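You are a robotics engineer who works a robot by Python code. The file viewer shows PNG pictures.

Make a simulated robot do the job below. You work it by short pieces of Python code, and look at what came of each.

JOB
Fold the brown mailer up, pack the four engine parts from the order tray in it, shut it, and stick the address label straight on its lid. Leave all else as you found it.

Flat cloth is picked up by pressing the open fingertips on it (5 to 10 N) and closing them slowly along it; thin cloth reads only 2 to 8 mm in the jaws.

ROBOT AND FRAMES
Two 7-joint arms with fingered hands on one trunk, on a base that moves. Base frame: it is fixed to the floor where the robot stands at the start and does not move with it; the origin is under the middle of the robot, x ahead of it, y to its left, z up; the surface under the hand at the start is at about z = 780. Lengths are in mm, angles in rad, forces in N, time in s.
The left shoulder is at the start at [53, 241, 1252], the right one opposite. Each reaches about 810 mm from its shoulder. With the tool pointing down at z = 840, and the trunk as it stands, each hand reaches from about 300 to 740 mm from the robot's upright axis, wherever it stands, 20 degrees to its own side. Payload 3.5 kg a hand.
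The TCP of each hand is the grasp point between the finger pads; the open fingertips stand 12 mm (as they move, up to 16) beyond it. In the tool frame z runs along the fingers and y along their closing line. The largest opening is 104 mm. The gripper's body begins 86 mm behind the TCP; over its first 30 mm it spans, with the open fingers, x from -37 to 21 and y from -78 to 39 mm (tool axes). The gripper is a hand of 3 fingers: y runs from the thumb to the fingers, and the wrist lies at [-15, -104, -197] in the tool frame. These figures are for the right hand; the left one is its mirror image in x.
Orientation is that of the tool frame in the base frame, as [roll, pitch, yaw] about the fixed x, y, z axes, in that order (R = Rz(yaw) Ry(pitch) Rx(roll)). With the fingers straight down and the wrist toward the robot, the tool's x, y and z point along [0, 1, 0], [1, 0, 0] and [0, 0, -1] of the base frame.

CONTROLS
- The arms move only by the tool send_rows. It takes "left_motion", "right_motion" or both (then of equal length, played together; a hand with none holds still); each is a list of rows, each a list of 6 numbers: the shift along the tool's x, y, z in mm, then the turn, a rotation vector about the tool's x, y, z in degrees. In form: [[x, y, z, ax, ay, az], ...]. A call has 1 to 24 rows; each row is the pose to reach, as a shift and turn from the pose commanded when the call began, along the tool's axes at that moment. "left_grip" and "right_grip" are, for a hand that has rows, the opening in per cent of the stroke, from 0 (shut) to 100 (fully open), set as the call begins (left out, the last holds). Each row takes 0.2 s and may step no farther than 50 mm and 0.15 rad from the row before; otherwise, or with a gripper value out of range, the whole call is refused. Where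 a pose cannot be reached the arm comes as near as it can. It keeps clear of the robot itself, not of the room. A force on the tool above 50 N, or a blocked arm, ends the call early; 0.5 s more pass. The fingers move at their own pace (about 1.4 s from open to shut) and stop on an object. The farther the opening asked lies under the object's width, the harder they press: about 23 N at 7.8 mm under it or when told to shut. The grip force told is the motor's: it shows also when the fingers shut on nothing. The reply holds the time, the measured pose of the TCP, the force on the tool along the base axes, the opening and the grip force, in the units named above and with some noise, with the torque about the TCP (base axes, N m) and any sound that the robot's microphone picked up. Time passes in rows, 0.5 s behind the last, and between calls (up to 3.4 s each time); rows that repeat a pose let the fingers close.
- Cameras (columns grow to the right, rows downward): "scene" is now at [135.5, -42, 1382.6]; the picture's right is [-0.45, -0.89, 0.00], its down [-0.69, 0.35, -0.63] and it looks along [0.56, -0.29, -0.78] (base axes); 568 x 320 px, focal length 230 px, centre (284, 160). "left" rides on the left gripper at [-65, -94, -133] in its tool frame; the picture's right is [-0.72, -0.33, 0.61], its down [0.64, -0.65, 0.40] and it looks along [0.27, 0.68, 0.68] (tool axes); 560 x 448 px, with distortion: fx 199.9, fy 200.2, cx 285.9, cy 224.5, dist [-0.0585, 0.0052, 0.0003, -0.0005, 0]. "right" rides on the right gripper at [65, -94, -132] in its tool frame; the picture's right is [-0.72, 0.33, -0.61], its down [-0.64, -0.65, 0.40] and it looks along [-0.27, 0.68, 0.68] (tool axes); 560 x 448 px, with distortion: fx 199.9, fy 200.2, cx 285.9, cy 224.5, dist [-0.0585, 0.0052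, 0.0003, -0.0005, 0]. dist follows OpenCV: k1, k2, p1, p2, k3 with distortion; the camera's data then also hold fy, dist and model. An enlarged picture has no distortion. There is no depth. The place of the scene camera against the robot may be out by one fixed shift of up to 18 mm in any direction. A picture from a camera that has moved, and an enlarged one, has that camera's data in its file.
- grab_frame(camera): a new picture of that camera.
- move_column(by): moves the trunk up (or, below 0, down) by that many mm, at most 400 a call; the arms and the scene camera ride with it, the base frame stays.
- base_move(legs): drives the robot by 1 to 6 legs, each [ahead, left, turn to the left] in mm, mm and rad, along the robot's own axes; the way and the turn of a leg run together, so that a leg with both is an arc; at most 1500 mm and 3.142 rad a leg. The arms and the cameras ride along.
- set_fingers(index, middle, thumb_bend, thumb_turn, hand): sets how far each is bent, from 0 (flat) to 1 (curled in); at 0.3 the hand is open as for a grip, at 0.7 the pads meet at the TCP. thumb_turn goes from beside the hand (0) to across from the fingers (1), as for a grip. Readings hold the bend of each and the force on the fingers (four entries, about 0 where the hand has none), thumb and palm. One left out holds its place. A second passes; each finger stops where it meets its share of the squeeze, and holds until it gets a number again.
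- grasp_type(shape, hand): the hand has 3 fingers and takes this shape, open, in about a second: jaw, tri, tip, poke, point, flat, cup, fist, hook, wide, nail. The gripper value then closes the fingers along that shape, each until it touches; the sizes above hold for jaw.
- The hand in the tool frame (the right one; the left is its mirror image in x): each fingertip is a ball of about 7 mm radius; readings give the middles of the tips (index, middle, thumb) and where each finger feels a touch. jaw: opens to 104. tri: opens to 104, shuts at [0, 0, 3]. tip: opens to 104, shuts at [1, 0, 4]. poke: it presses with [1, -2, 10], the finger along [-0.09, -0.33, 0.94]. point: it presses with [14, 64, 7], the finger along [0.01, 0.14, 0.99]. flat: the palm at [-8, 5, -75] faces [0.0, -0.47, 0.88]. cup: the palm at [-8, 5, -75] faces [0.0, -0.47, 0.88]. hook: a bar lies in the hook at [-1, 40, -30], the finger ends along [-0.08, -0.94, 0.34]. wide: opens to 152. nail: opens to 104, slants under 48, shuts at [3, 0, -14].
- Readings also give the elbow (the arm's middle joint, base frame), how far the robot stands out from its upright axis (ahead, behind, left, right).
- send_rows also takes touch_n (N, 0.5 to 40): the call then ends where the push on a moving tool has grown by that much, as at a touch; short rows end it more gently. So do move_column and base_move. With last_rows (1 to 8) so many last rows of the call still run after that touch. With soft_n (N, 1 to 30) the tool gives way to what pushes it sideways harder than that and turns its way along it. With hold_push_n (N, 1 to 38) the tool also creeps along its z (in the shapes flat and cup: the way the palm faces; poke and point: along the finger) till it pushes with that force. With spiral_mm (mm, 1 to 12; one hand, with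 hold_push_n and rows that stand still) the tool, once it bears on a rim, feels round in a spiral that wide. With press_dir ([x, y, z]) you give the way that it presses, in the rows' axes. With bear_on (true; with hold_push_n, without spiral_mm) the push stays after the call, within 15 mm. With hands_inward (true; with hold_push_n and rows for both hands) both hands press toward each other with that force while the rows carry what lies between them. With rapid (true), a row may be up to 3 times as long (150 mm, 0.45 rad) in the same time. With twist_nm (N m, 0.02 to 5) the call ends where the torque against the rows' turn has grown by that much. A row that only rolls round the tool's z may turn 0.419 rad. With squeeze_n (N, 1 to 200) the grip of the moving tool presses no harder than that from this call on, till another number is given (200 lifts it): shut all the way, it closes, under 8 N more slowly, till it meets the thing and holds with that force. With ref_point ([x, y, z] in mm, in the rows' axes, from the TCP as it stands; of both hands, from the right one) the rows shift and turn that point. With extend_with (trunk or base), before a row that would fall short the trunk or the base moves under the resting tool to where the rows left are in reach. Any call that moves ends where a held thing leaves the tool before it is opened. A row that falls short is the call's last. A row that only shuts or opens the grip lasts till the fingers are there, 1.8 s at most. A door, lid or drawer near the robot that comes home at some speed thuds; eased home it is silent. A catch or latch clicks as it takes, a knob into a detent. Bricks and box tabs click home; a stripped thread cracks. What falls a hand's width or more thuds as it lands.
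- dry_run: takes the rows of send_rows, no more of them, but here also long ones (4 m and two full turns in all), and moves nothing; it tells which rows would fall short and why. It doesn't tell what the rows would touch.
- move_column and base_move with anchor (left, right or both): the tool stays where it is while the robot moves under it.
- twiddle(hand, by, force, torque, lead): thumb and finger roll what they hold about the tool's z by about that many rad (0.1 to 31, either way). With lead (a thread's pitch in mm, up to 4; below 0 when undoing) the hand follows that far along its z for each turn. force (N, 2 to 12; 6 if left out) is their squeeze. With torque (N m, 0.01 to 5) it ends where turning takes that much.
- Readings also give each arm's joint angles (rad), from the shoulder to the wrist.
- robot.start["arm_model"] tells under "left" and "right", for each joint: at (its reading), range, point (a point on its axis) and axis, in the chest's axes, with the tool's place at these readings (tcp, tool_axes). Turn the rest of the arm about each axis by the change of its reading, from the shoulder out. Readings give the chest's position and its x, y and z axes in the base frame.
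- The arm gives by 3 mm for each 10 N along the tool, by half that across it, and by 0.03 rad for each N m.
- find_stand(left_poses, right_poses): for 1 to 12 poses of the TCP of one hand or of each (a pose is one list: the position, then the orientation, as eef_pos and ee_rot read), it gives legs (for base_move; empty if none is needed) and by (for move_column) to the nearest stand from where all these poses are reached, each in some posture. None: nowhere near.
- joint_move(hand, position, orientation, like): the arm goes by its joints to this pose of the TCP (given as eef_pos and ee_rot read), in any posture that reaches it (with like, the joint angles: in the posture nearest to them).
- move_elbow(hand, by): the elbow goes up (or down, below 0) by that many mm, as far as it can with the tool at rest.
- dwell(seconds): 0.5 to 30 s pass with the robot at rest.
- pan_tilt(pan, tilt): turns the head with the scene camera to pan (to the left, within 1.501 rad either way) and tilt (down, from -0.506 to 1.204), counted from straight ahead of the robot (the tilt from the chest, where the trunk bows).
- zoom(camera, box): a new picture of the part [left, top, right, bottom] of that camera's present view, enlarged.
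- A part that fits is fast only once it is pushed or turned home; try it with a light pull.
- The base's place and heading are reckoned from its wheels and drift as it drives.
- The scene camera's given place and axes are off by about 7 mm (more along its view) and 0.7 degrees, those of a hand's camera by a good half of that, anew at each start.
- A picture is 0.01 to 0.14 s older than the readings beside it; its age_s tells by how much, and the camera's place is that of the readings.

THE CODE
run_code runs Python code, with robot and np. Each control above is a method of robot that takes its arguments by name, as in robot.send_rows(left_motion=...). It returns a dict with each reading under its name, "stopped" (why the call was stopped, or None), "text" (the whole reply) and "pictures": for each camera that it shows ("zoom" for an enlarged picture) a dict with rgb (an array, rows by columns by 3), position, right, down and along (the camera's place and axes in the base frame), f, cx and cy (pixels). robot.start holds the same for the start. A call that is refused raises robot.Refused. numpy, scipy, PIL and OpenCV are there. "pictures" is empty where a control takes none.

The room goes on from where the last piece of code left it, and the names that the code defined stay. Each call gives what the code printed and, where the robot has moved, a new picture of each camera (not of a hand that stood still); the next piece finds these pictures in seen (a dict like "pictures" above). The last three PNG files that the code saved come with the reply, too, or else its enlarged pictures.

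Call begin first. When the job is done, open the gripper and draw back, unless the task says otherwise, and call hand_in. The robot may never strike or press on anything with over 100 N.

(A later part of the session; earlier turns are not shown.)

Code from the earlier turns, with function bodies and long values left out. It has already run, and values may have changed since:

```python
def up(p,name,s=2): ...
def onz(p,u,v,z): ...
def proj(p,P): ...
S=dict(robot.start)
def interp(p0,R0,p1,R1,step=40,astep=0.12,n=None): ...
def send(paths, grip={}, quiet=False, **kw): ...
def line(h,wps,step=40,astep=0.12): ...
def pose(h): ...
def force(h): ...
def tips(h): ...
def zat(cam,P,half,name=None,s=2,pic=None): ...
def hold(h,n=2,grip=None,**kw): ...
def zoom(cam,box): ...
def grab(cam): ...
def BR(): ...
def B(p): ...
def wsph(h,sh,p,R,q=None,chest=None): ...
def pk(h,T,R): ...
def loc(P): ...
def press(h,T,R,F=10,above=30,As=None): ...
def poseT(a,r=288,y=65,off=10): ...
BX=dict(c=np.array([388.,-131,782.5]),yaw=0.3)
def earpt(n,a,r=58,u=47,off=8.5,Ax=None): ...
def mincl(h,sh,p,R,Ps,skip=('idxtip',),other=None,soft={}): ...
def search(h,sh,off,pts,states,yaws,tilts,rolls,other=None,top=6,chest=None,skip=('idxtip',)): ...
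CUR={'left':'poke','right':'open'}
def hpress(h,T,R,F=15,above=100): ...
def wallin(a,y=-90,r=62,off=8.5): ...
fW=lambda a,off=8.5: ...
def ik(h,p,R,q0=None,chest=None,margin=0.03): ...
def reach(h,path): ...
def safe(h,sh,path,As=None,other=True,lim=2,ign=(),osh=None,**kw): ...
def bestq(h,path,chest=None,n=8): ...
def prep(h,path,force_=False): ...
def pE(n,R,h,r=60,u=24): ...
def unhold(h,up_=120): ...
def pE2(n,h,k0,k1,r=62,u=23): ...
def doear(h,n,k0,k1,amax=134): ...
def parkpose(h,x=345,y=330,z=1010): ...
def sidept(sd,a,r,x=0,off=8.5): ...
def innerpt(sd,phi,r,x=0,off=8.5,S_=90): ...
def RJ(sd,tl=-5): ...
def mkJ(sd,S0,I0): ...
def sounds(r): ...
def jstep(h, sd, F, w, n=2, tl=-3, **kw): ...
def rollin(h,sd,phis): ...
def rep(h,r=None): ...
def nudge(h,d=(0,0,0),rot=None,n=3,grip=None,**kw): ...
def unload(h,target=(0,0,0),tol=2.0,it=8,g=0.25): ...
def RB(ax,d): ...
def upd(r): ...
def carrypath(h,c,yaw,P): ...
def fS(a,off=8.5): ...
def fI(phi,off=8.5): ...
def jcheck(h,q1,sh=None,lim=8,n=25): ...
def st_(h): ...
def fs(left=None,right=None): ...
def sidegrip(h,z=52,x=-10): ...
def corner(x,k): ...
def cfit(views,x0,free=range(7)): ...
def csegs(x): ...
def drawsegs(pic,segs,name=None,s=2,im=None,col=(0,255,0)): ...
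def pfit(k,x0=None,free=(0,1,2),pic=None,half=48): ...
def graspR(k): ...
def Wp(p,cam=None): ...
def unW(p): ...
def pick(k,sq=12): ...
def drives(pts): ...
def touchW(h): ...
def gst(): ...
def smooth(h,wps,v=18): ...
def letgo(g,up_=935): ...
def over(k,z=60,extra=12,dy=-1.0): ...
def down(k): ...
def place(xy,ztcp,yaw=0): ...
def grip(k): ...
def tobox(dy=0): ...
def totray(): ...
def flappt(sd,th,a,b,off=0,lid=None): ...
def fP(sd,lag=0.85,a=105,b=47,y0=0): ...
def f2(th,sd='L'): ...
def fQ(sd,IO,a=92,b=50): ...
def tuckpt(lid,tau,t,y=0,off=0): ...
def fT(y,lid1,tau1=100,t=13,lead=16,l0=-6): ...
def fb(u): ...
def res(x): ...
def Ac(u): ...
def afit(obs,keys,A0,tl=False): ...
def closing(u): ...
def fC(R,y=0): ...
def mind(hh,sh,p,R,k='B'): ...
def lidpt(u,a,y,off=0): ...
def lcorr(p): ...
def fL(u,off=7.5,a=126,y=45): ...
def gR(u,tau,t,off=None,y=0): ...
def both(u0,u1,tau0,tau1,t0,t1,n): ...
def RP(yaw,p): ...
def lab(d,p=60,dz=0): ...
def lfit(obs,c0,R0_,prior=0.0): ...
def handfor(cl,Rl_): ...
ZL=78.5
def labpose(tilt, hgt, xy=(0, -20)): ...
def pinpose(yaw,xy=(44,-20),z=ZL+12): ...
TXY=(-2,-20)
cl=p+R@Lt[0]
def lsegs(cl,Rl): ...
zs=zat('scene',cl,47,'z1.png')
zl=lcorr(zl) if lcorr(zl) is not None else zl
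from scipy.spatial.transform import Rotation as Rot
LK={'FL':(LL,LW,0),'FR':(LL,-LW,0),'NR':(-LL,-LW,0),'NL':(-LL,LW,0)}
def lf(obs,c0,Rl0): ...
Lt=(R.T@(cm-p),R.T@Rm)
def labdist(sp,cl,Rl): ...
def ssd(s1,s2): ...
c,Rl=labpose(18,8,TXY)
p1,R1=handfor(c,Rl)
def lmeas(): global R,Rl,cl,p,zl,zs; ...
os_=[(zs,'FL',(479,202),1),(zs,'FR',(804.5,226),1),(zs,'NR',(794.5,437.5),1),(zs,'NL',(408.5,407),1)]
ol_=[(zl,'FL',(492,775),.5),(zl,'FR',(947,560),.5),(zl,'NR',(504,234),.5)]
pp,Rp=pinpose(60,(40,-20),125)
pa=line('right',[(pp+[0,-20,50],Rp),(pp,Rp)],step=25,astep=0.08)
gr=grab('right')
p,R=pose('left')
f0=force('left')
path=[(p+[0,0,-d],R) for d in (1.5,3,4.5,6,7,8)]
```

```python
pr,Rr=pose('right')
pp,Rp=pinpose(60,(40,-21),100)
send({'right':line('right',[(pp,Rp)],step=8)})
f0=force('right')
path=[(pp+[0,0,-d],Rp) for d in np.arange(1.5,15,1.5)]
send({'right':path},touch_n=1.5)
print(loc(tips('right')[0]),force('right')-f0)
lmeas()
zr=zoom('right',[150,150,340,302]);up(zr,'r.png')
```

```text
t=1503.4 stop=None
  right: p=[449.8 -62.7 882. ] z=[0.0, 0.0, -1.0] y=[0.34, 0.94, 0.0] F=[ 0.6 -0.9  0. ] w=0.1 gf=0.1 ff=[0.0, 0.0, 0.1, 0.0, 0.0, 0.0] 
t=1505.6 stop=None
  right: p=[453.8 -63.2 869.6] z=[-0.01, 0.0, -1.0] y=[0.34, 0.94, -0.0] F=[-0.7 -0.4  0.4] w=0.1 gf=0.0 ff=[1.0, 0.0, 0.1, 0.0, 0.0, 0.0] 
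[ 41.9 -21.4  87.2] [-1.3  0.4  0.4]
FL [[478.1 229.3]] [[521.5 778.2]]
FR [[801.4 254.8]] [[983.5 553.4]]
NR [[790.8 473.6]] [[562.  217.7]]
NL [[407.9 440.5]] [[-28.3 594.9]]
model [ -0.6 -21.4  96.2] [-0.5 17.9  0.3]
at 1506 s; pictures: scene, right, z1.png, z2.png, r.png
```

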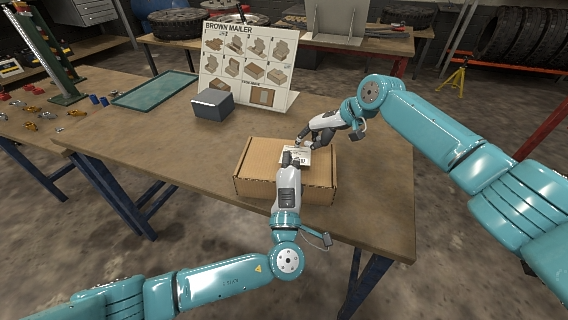

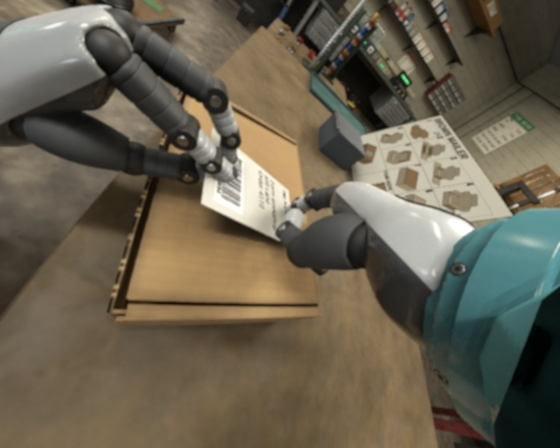

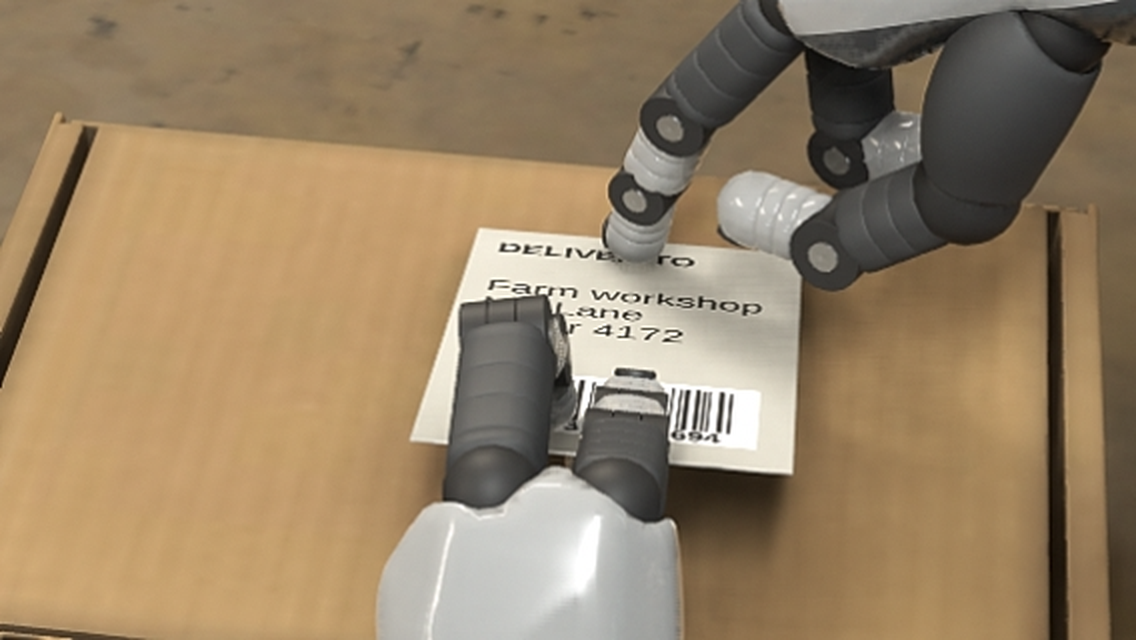

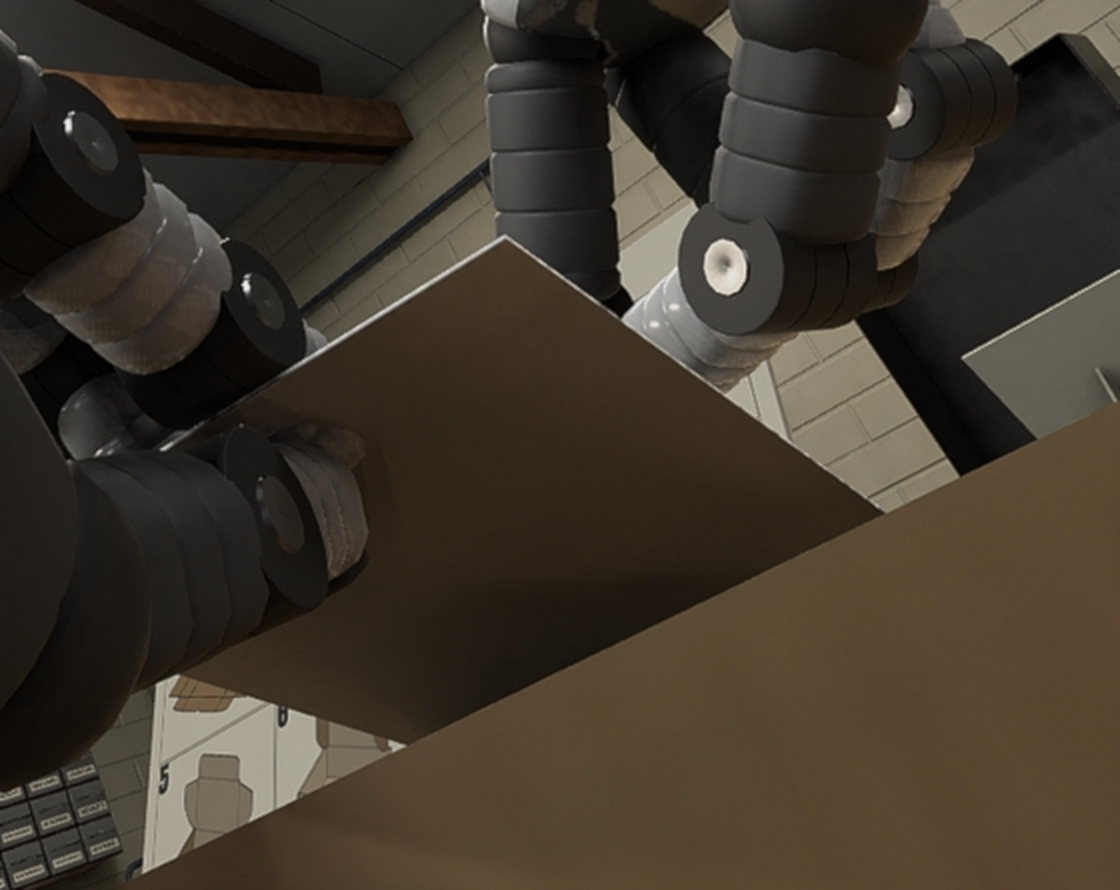

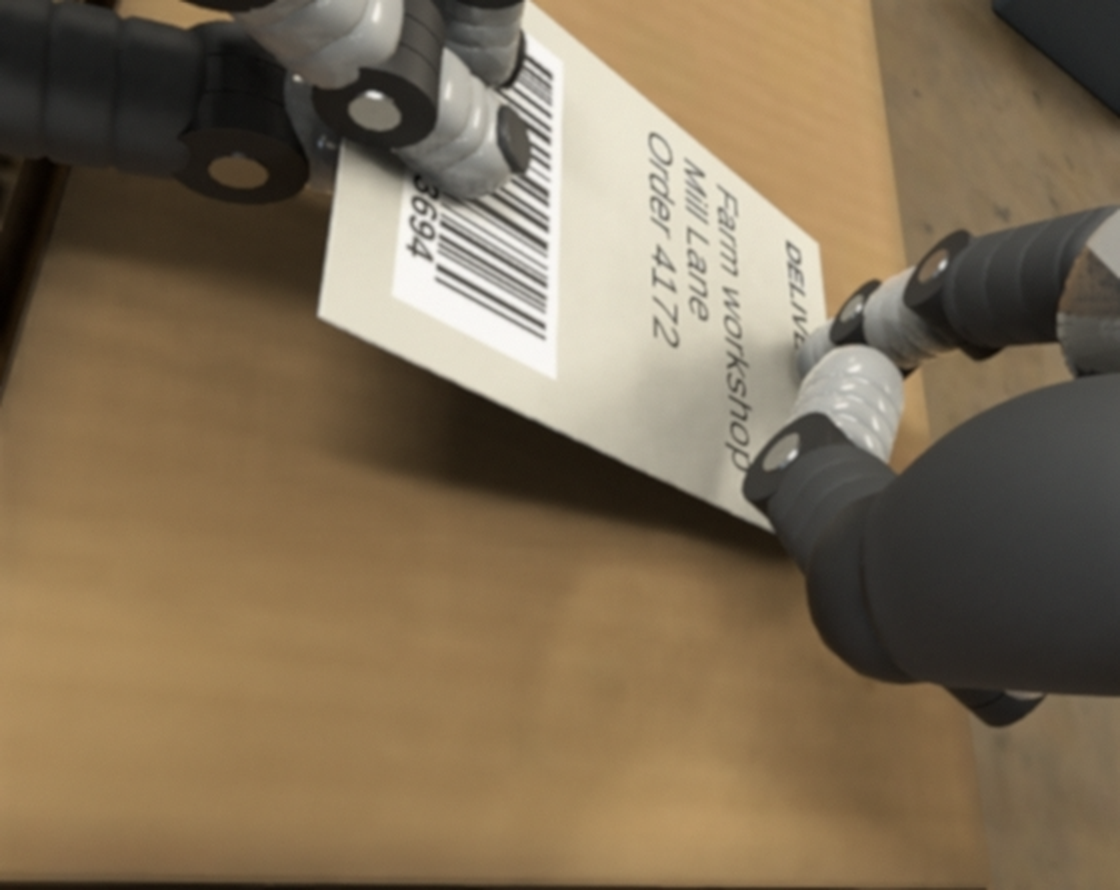

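```python
hold('right',6,hold_push_n=2.5,bear_on=True)
print(loc(tips('right')[0]),S.get('right_mean force'),S['left_finger forces'],S['right_finger forces'])
lmeas()
```

```text
[ 41.2 -23.6  86.4] [-0.11, -0.26, 1.38] [6.2, 2.7, 0.0, 0.0, 9.0, 0.1] [2.4, 0.0, 0.0, 0.0, 0.1, 0.1]
FL [[476.8 228.9]] [[519.1 779.4]]
FR [[800.4 253.8]] [[981.3 554.8]]
NR [[791.2 472.8]] [[561.9 218. ]]
NL [[407.8 440.5]] [[-29.7 595.2]]
model [ -0.7 -21.3  96.3] [-0.5 17.9  0.5]
at 1507 s; pictures: scene, right, z1.png, z2.png
```

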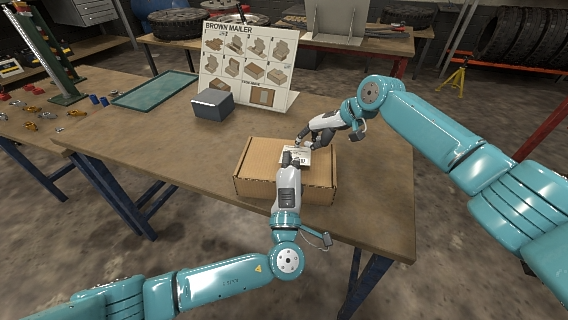

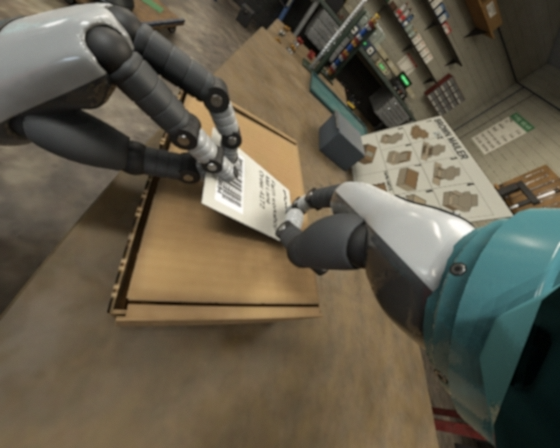

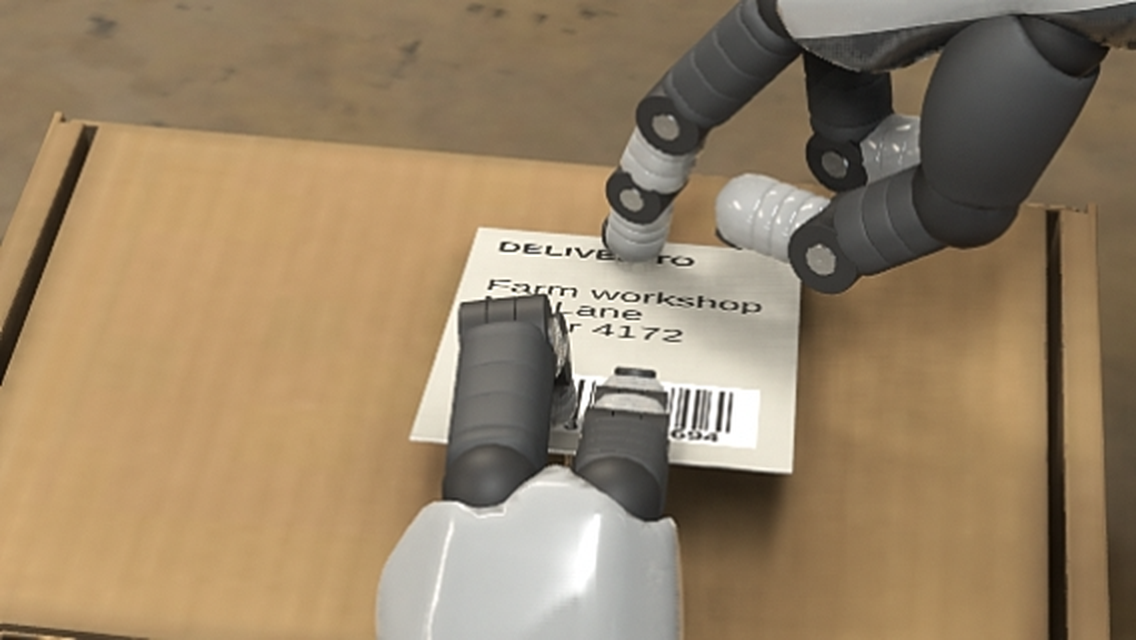

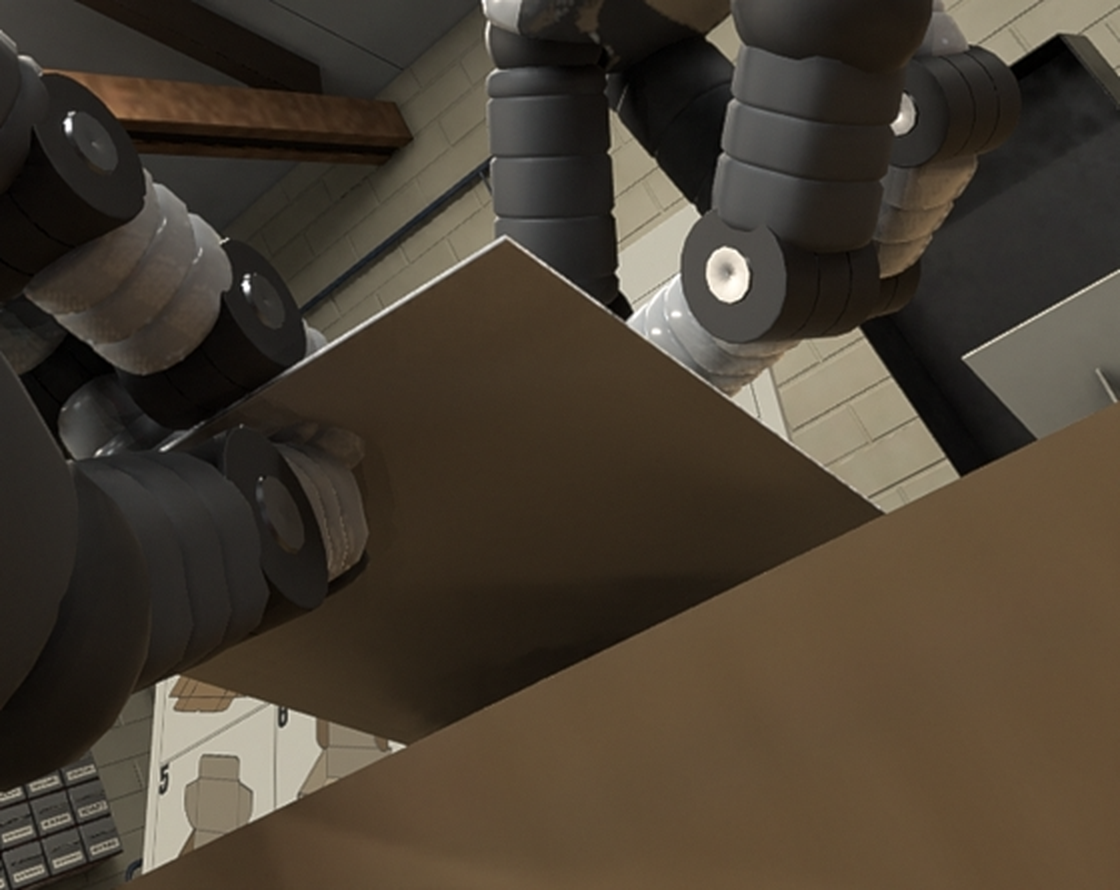

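```python
print(S['left_bend'],[loc(t) for t in tips('left')])
b_=S['left_bend']
upd(robot.set_fingers(index=0.55,middle=0.55,hand='left'))
print(S['stopped'],S['left_bend'],[loc(t) for t in tips('left')],S['left_finger forces'],S['right_finger forces'])
lmeas()
zr=zoom('right',[150,110,340,262]);up(zr,'r.png')
```

```text
[0.7, 0.71, 0.7, 1.0] [array([-42.9, -28.8, 112.9]), array([-44.5, -10.1, 113.6]), array([-47.6, -23.1, 103.7])]
None [0.61, 0.62, 0.69, 1.0] [array([-38.4, -26.5, 120.5]), array([-41.1,  -8.1, 126.6]), array([-46.2, -23.3, 102.4])] [0.0, 0.0, 0.0, 0.0, 0.3, 0.1] [2.8, 0.0, 0.0, 0.1, 0.1, 0.0]
FL [[476.8 229.4]] [[519.1 779.3]]
FR [[800.2 254.2]] [[981.2 554.7]]
NR [[790.9 473. ]] [[561.9 218. ]]
NL [[407.9 440.7]] [[-29.7 595.1]]
model [ -0.7 -21.3  96.3] [-0.5 17.9  0.5]
at 1508 s; pictures: scene, left, z1.png, z2.png, r.png
```

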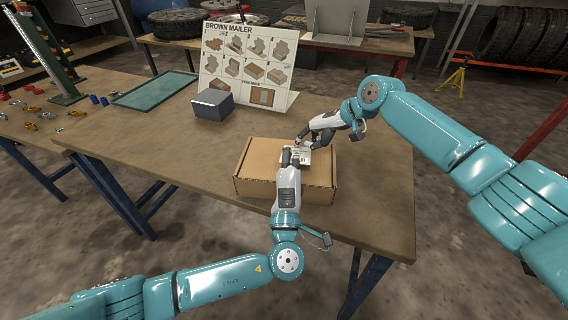

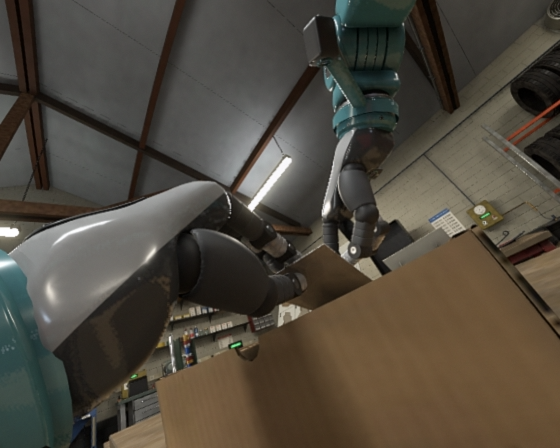

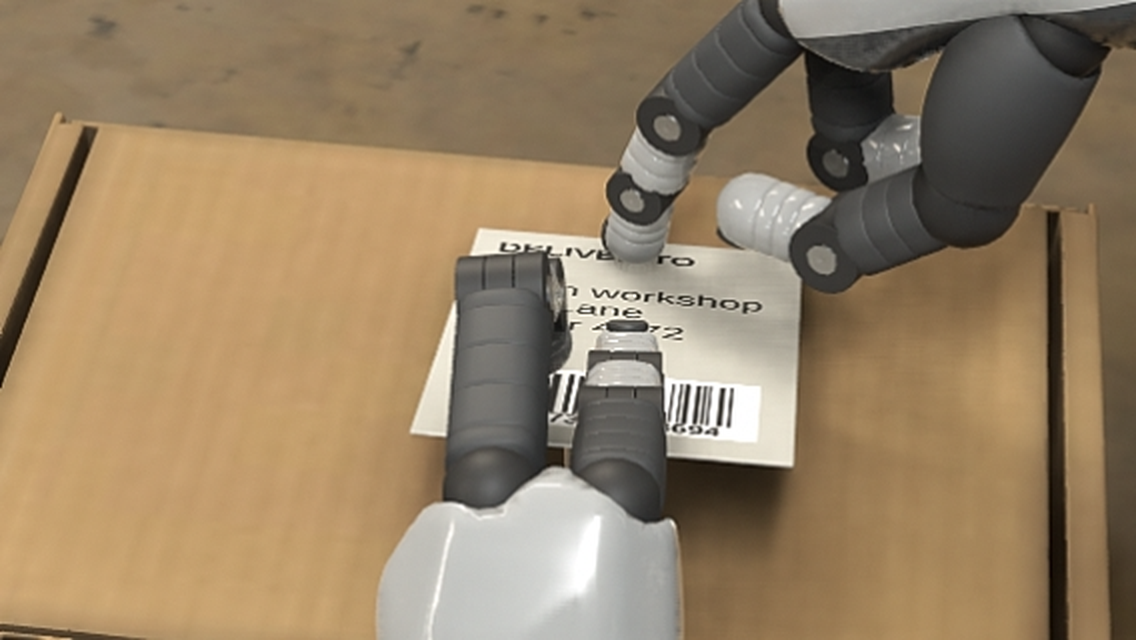

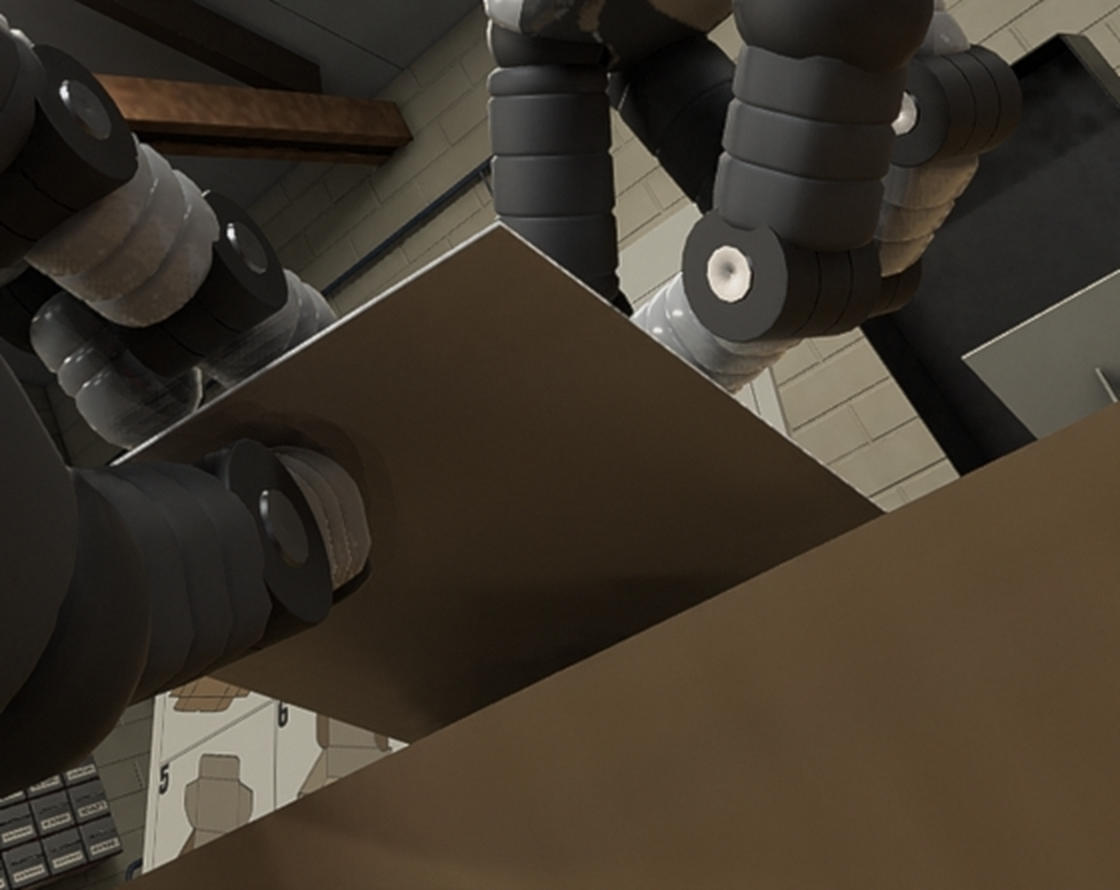

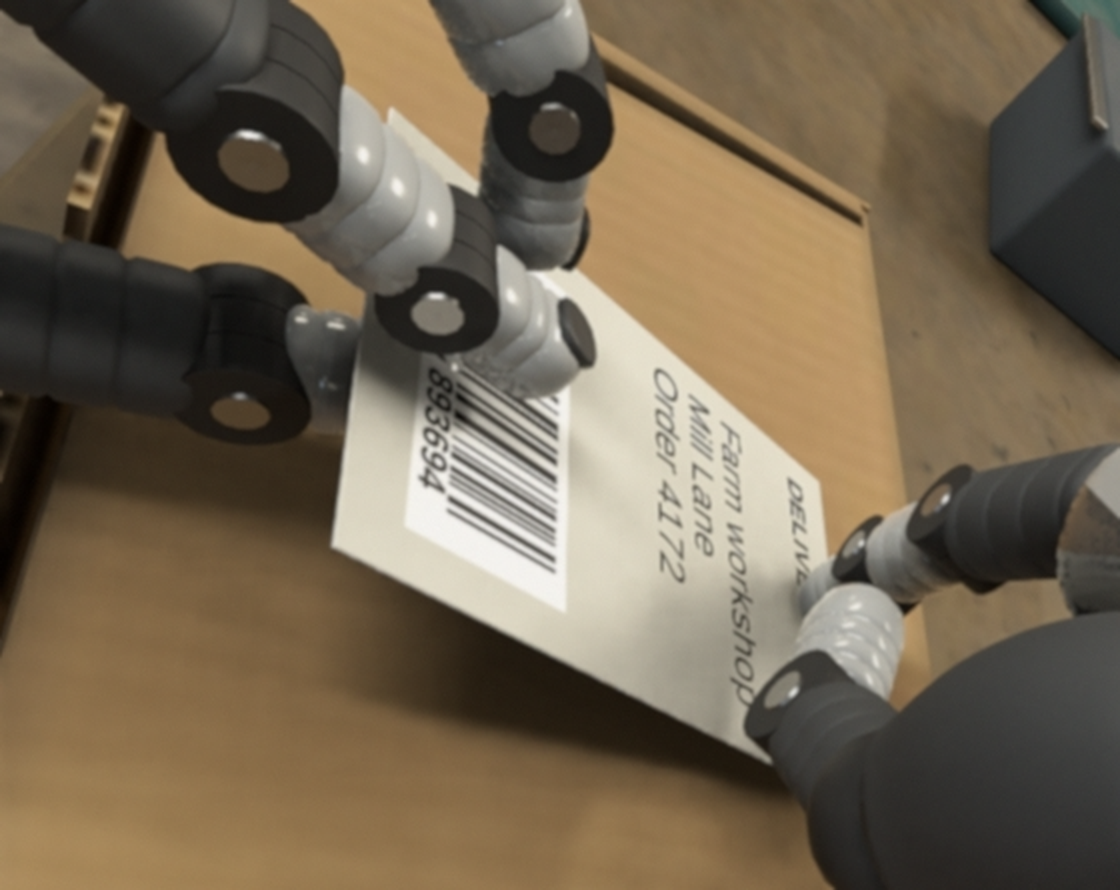

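```python
p,R=pose('left'); ex=BR()[:,0]
path=[(p-ex*d+[0,0,-min(d,12)*0.25],R) for d in np.arange(1.5,25,1.5)]+[(p-ex*d+[0,0,-3],R) for d in (27,31,36,42,48)]
send({'left':path})
print([loc(t) for t in tips('left')],S['left_finger forces'],S['right_finger forces'],loc(tips('right')[0]))
zs=zat('scene',B((0,-10,80)),60,'z1.png')
zr=zoom('right',[110,110,340,330]);up(zr,'r.png')
```

```text
t=1513.2 stop=None
  left: p=[326.3 -21.1 891. ] z=[0.95, 0.19, -0.23] y=[0.2, 0.18, 0.96] F=[ 0.3  0.1 -0.2] w=20.8 gf=0.1 ff=[0.0, 0.0, 0.0, 0.0, 0.0, 0.1] 
[array([-85.1, -21.9, 135.2]), array([-87. ,  -4.8, 132.3]), array([-96.2, -20.9, 100.9])] [0.0, 0.0, 0.0, 0.0, 0.0, 0.1] [1.9, 0.1, 0.1, 0.0, 0.0, 0.0] [ 42.1 -20.8  84.7]
at 1513 s; pictures: scene, right, left, z1.png, r.png
```

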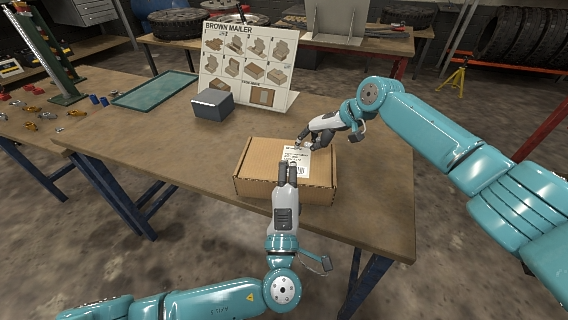

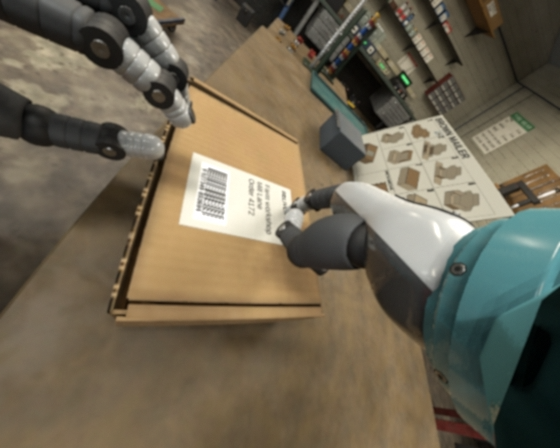

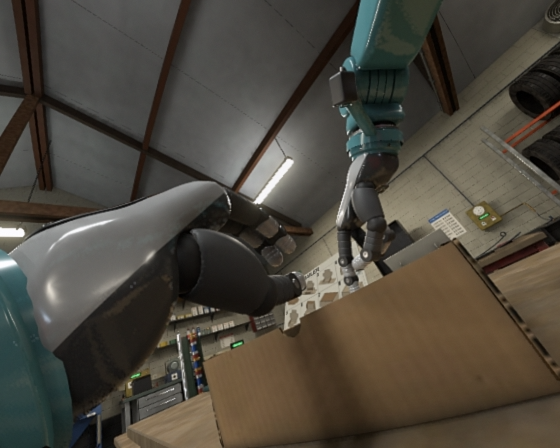

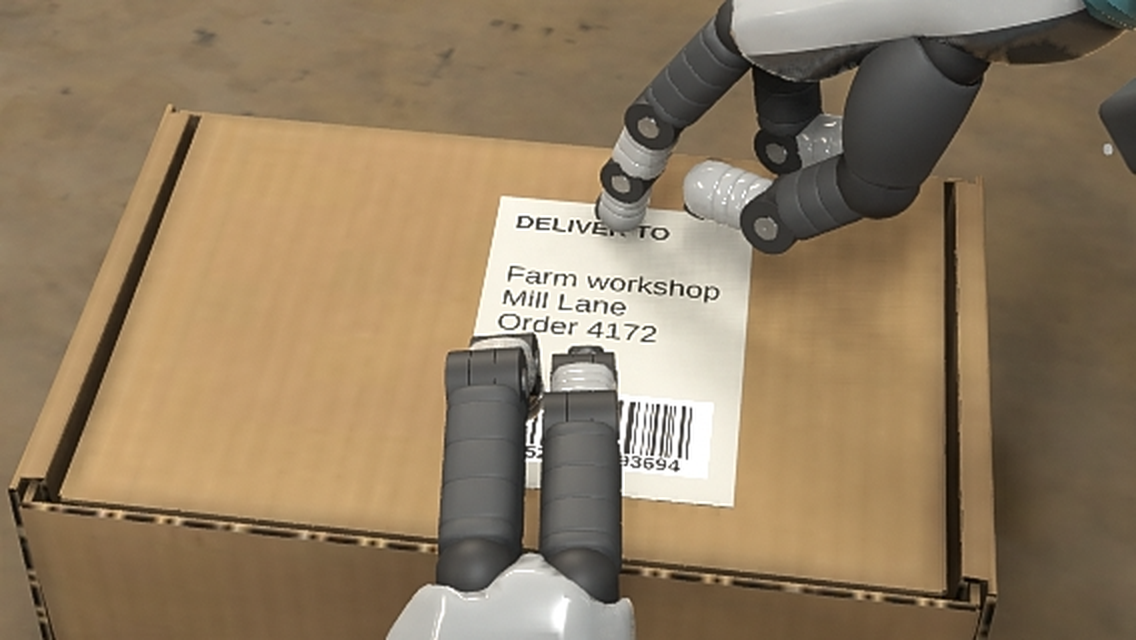

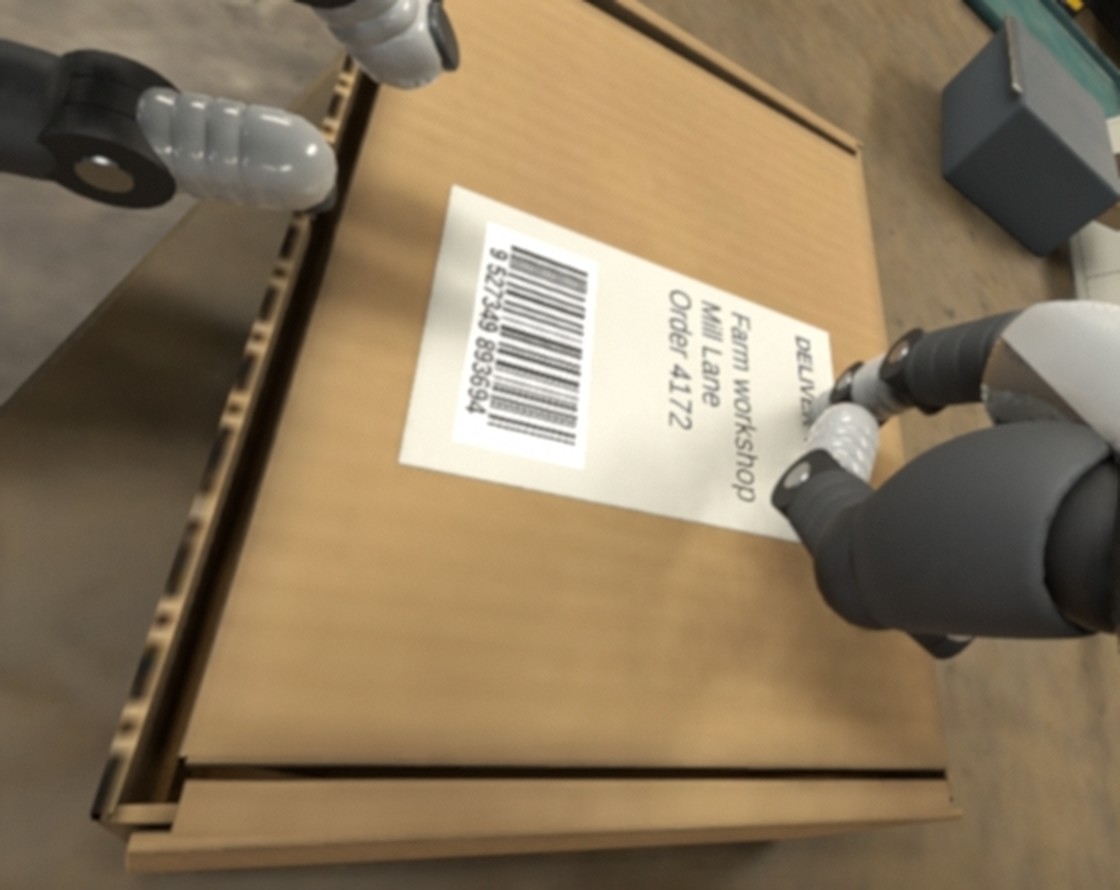

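```python
p,R=pose('left')
CUR['left']='shut'
pa=line('left',[(p-ex*20+[0,0,30],R),(p-ex*20+[0,60,90],R),(p+[0,260,110],R)],step=30)
safe('left','shut',pa)
zs=zat('scene',B((0,-10,80)),60,'z1.png')
print(S['right_finger forces'])
```

```text
[3.1, 0.0, 0.0, 0.0, 0.0, 0.0]
at 1516 s; pictures: scene, left, z1.png
```

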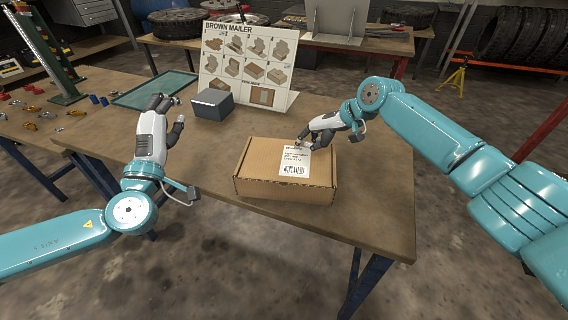

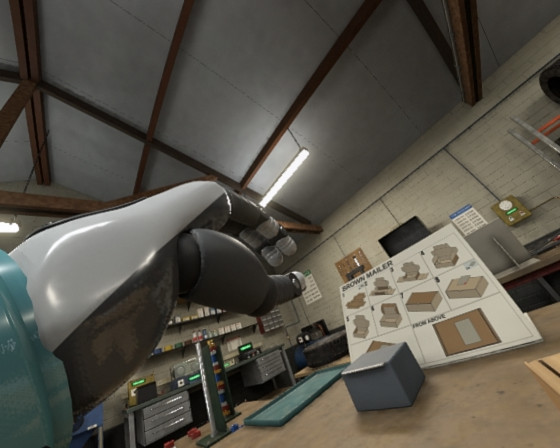

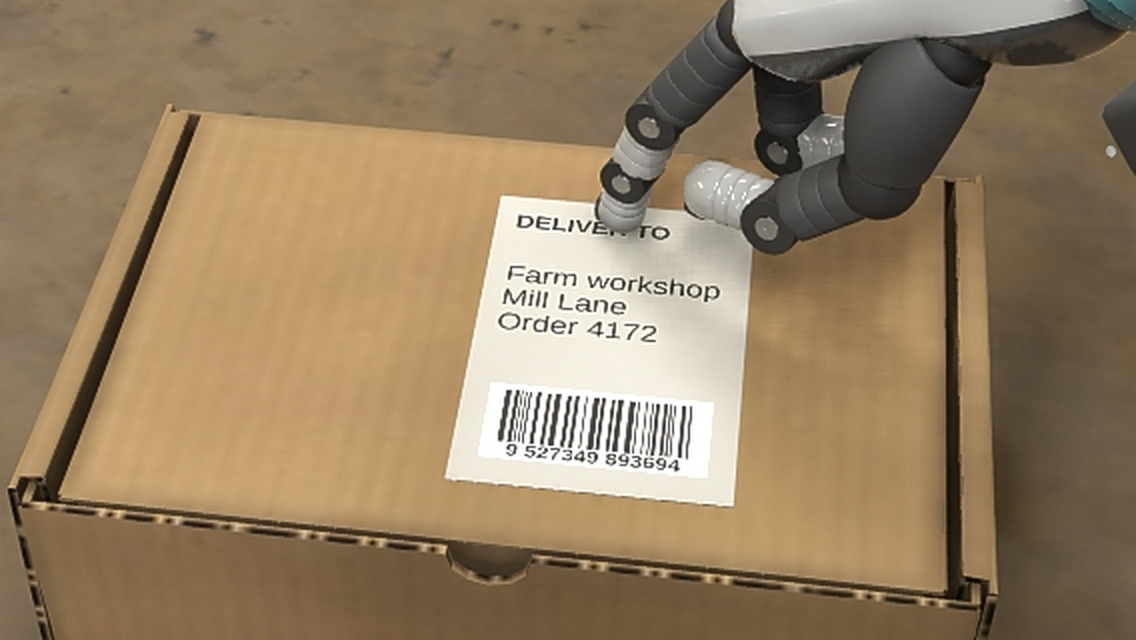

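```python
import cv2
src=np.float32([(60,497),(946,594),(944,181),(199,114)]); dst=np.float32([(-82,116),(-82,-116),(82,-116),(82,116)])
H=cv2.getPerspectiveTransform(src,dst)
pts=np.float32([(500,196),(446,478),(733.5,506),(751.5,250)])
q=cv2.perspectiveTransform(pts[None],H)[0];print(q)
print('left edge',np.degrees(np.arctan2(*(q[0]-q[1])[::-1])),'near edge',np.degrees(np.arctan2(*(q[1]-q[2])[::-1]))-90,'right',np.degrees(np.arctan2(*(q[3]-q[2])[::-1])))
print([loc(onz(zs,u/2,v/2,BX['c'][2]+ZL)) for u,v in list(src)+list(pts)])
```

```text
[[ 56.   16.8]
 [-60.6  15.7]
 [-59.7 -60.8]
 [ 42.2 -59.8]]
left edge 0.5285086 near edge 0.6931915 right 0.52801836
[array([-83.9, 113.4,  78.5]), array([ -85. , -114.6,   78.5]), array([  78.8, -115.9,   78.5]), array([ 79.7, 115.7,  78.5]), array([53. , 16.6, 78.5]), array([-63.4,  15. ,  78.5]), array([-62.8, -60.3,  78.5]), array([ 38.8, -59.7,  78.5])]
at 1516 s; pictures: none, as the robot has not moved
```

```python
hold('right',8,hold_push_n=7)
print(loc(tips('right')[0]),S.get('right_mean force'),S['right_finger forces'],S.get('heard'))
def presspt(xy,F=8,yaw=60,n=8):
    pr,Rr=pose('right'); up_=B((0,0,100))[2]-tips('right')[0][2]
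    pp,Rp=pinpose(yaw,xy,100)
    pa=[(pr+[0,0,up_*.5],Rr),(pr+[0,0,up_],Rr)]+interp(pr+[0,0,up_],Rr,pp,Rp,step=20)+[(pp+[0,0,-9],Rp)]
    send({'right':pa},quiet=True)
    send({'right':[(pp+[0,0,-9-d],Rp) for d in np.arange(2,18,2)]},quiet=True,touch_n=2)
    a=loc(tips('right')[0])
    hold('right',n,hold_push_n=F)
    print(xy,a,loc(tips('right')[0]),S.get('right_mean force'),S['right_finger forces'][0],S['stopped'], [l for l in S['text'].split('\n') if 'heard' in l])
presspt((-2,-22),10)
zs=zat('scene',B((0,-10,80)),60,'z1.png')
```

```text
[ 41.  -19.9  83.1] [-0.87, -1.51, 5.88] [7.5, 0.1, 0.0, 0.0, 0.1, 0.0] click, click, click, click
(-2, -22) [ -0.4 -22.1  84.4] [  0.4 -22.1  83.1] [-2.09, -2.45, 7.82] 9.1 None []
at 1524 s; pictures: scene, right, z1.png
```

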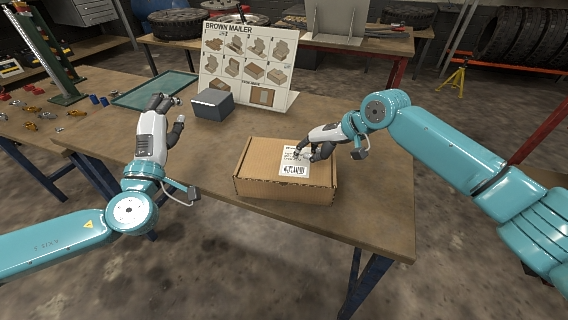

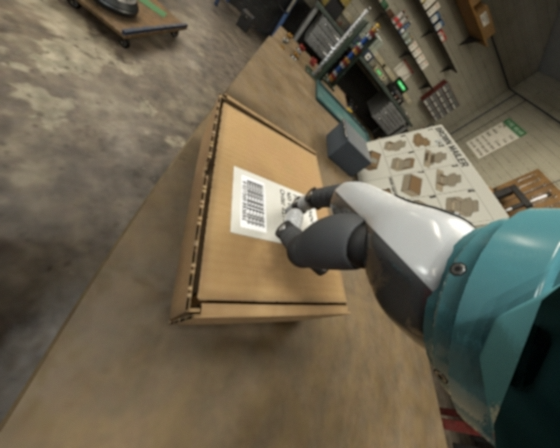

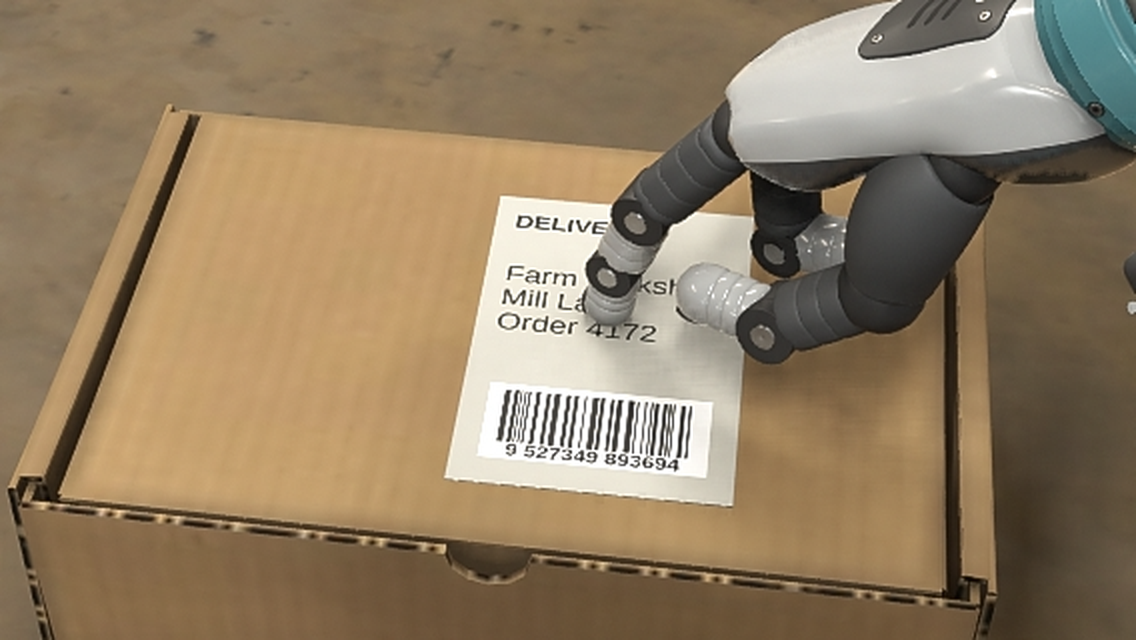

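```python
for xy in [(-25,-22),(-50,-22),(-50,4),(-26,4),(-4,4),(20,4),(42,4),(20,-22),(42,-48),(20,-48),(-4,-48),(-26,-48),(-50,-48)]:
    presspt(xy,8,n=7)
pr,Rr=pose('right')
send({'right':line('right',[(pr+[0,0,10],Rr),(pr+[0,0,50],Rr),(pr+[30,-110,90],Rr)],step=25)})
zs=zat('scene',B((0,-10,80)),65,'z1.png')
```

```text
(-25, -22) [-26.4 -22.2  82.5] [-25.5 -21.3  80.8] [-0.99, -1.41, 6.14] 7.9 None []
(-50, -22) [-49.3 -21.9  81.2] [-48.  -21.7  80.8] [-0.47, -1.51, 6.03] 7.9 None []
(-50, 4) [-50.    4.2  81.3] [-49.2   4.9  80.5] [-1.42, -1.14, 5.9] 8.1 None []
(-26, 4) [-24.9   5.3  81.2] [-24.7   5.7  81.5] [-1.19, -0.94, 5.71] 7.4 None []
(-4, 4) [-2.3  2.8 83. ] [-1.1  4.7 81.6] [-1.25, -2.15, 6.37] 7.1 None []
(20, 4) [22.3  2.  81.6] [21.8  2.6 82.1] [-0.98, -1.83, 6.02] 7.2 None []
(42, 4) [40.2  2.3 84.1] [42.4  4.  83.4] [-1.65, -1.38, 5.91] 6.4 None []
(20, -22) [ 20.4 -22.5  83.7] [ 21.4 -22.1  82.7] [-1.23, -1.66, 6.12] 6.9 None []
(42, -48) [ 43.1 -48.1  83.4] [ 44.  -48.5  82.9] [-0.95, -1.43, 5.52] 7.7 None []
(20, -48) [ 21.7 -46.3  82.5] [ 21.  -47.   81.4] [-1.26, -1.47, 5.72] 7.5 None []
(-4, -48) [ -5.5 -49.7  82.8] [ -4.4 -48.7  82. ] [-1.05, -1.79, 5.64] 8.1 None []
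(-26, -48) [-25.8 -48.2  82.4] [-25.7 -46.9  80.8] [-1.03, -1.46, 6.12] 7.0 None []
(-50, -48) [-51.1 -47.7  81.1] [-48.2 -48.2  80.2] [-1.34, -1.58, 6.12] 7.3 None []
t=1591.6 stop=None
  right: p=[ 399.8 -213.7  949.8] z=[-0.0, -0.0, -1.0] y=[0.34, 0.94, -0.0] F=[-0.3  0.   0. ] w=96.0 gf=0.0 ff=[0.1, 0.0, 0.1, 0.0, 0.0, 0.1]
at 1592 s; pictures: scene, right, z1.png
```

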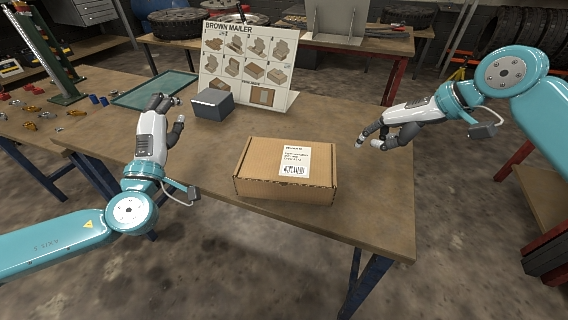

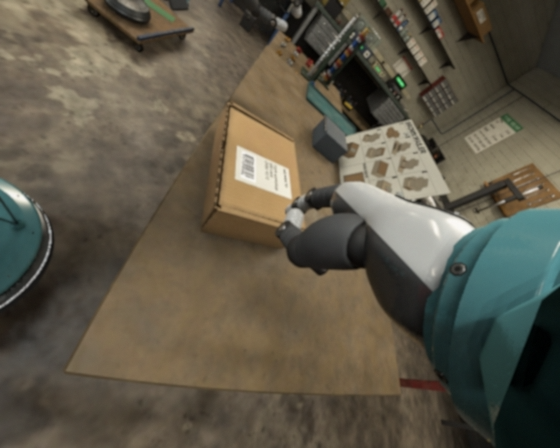

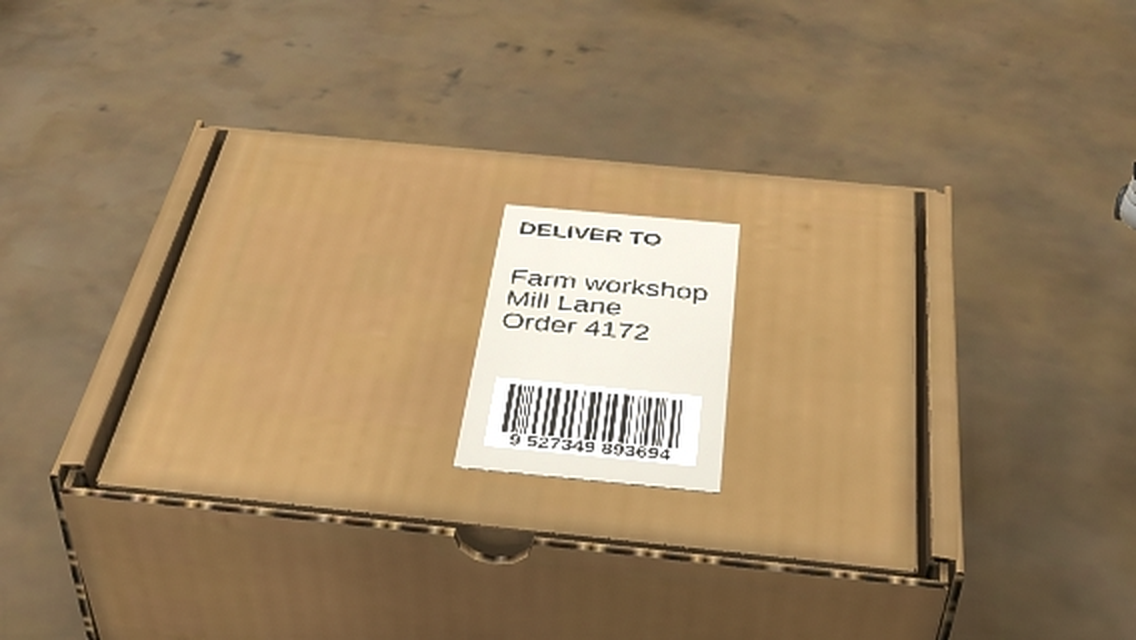

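```python
z0=zs
pp,Rp=pinpose(60,(-25,-22),125)
send({'right':line('right',[(pp,Rp)],step=25)},quiet=True)
presspt((-25,-22),6,n=5)
pr,Rr=pose('right'); ex=BR()[:,0]
t0=tips('right')[0]
send({'right':[(pr+ex*d,Rr) for d in (1.5,3,4.5,6,7.5,9,10,10,10)]},hold_push_n=6)
print(loc(tips('right')[0])-loc(t0),S.get('right_mean force'))
zs=zat('scene',B((0,-10,80)),65,'z1.png')
```

```text
(-25, -22) [-24.3 -23.2  81.5] [-23.4 -22.6  82.1] [-0.8, -0.4, 4.03] 4.9 None []
t=1599.7 stop=None
  right: p=[400.2 -71.6 863.7] z=[0.0, 0.02, -1.0] y=[0.34, 0.94, 0.02] F=[-2.2 -1.8  5.4] w=0.0 gf=0.1 ff=[6.1, 0.1, 0.1, 0.1, 0.1, 0.1] 
[10.9  1.9  0.7] [-2.98, 0.28, 5.75]
at 1600 s; pictures: scene, right, z1.png
```

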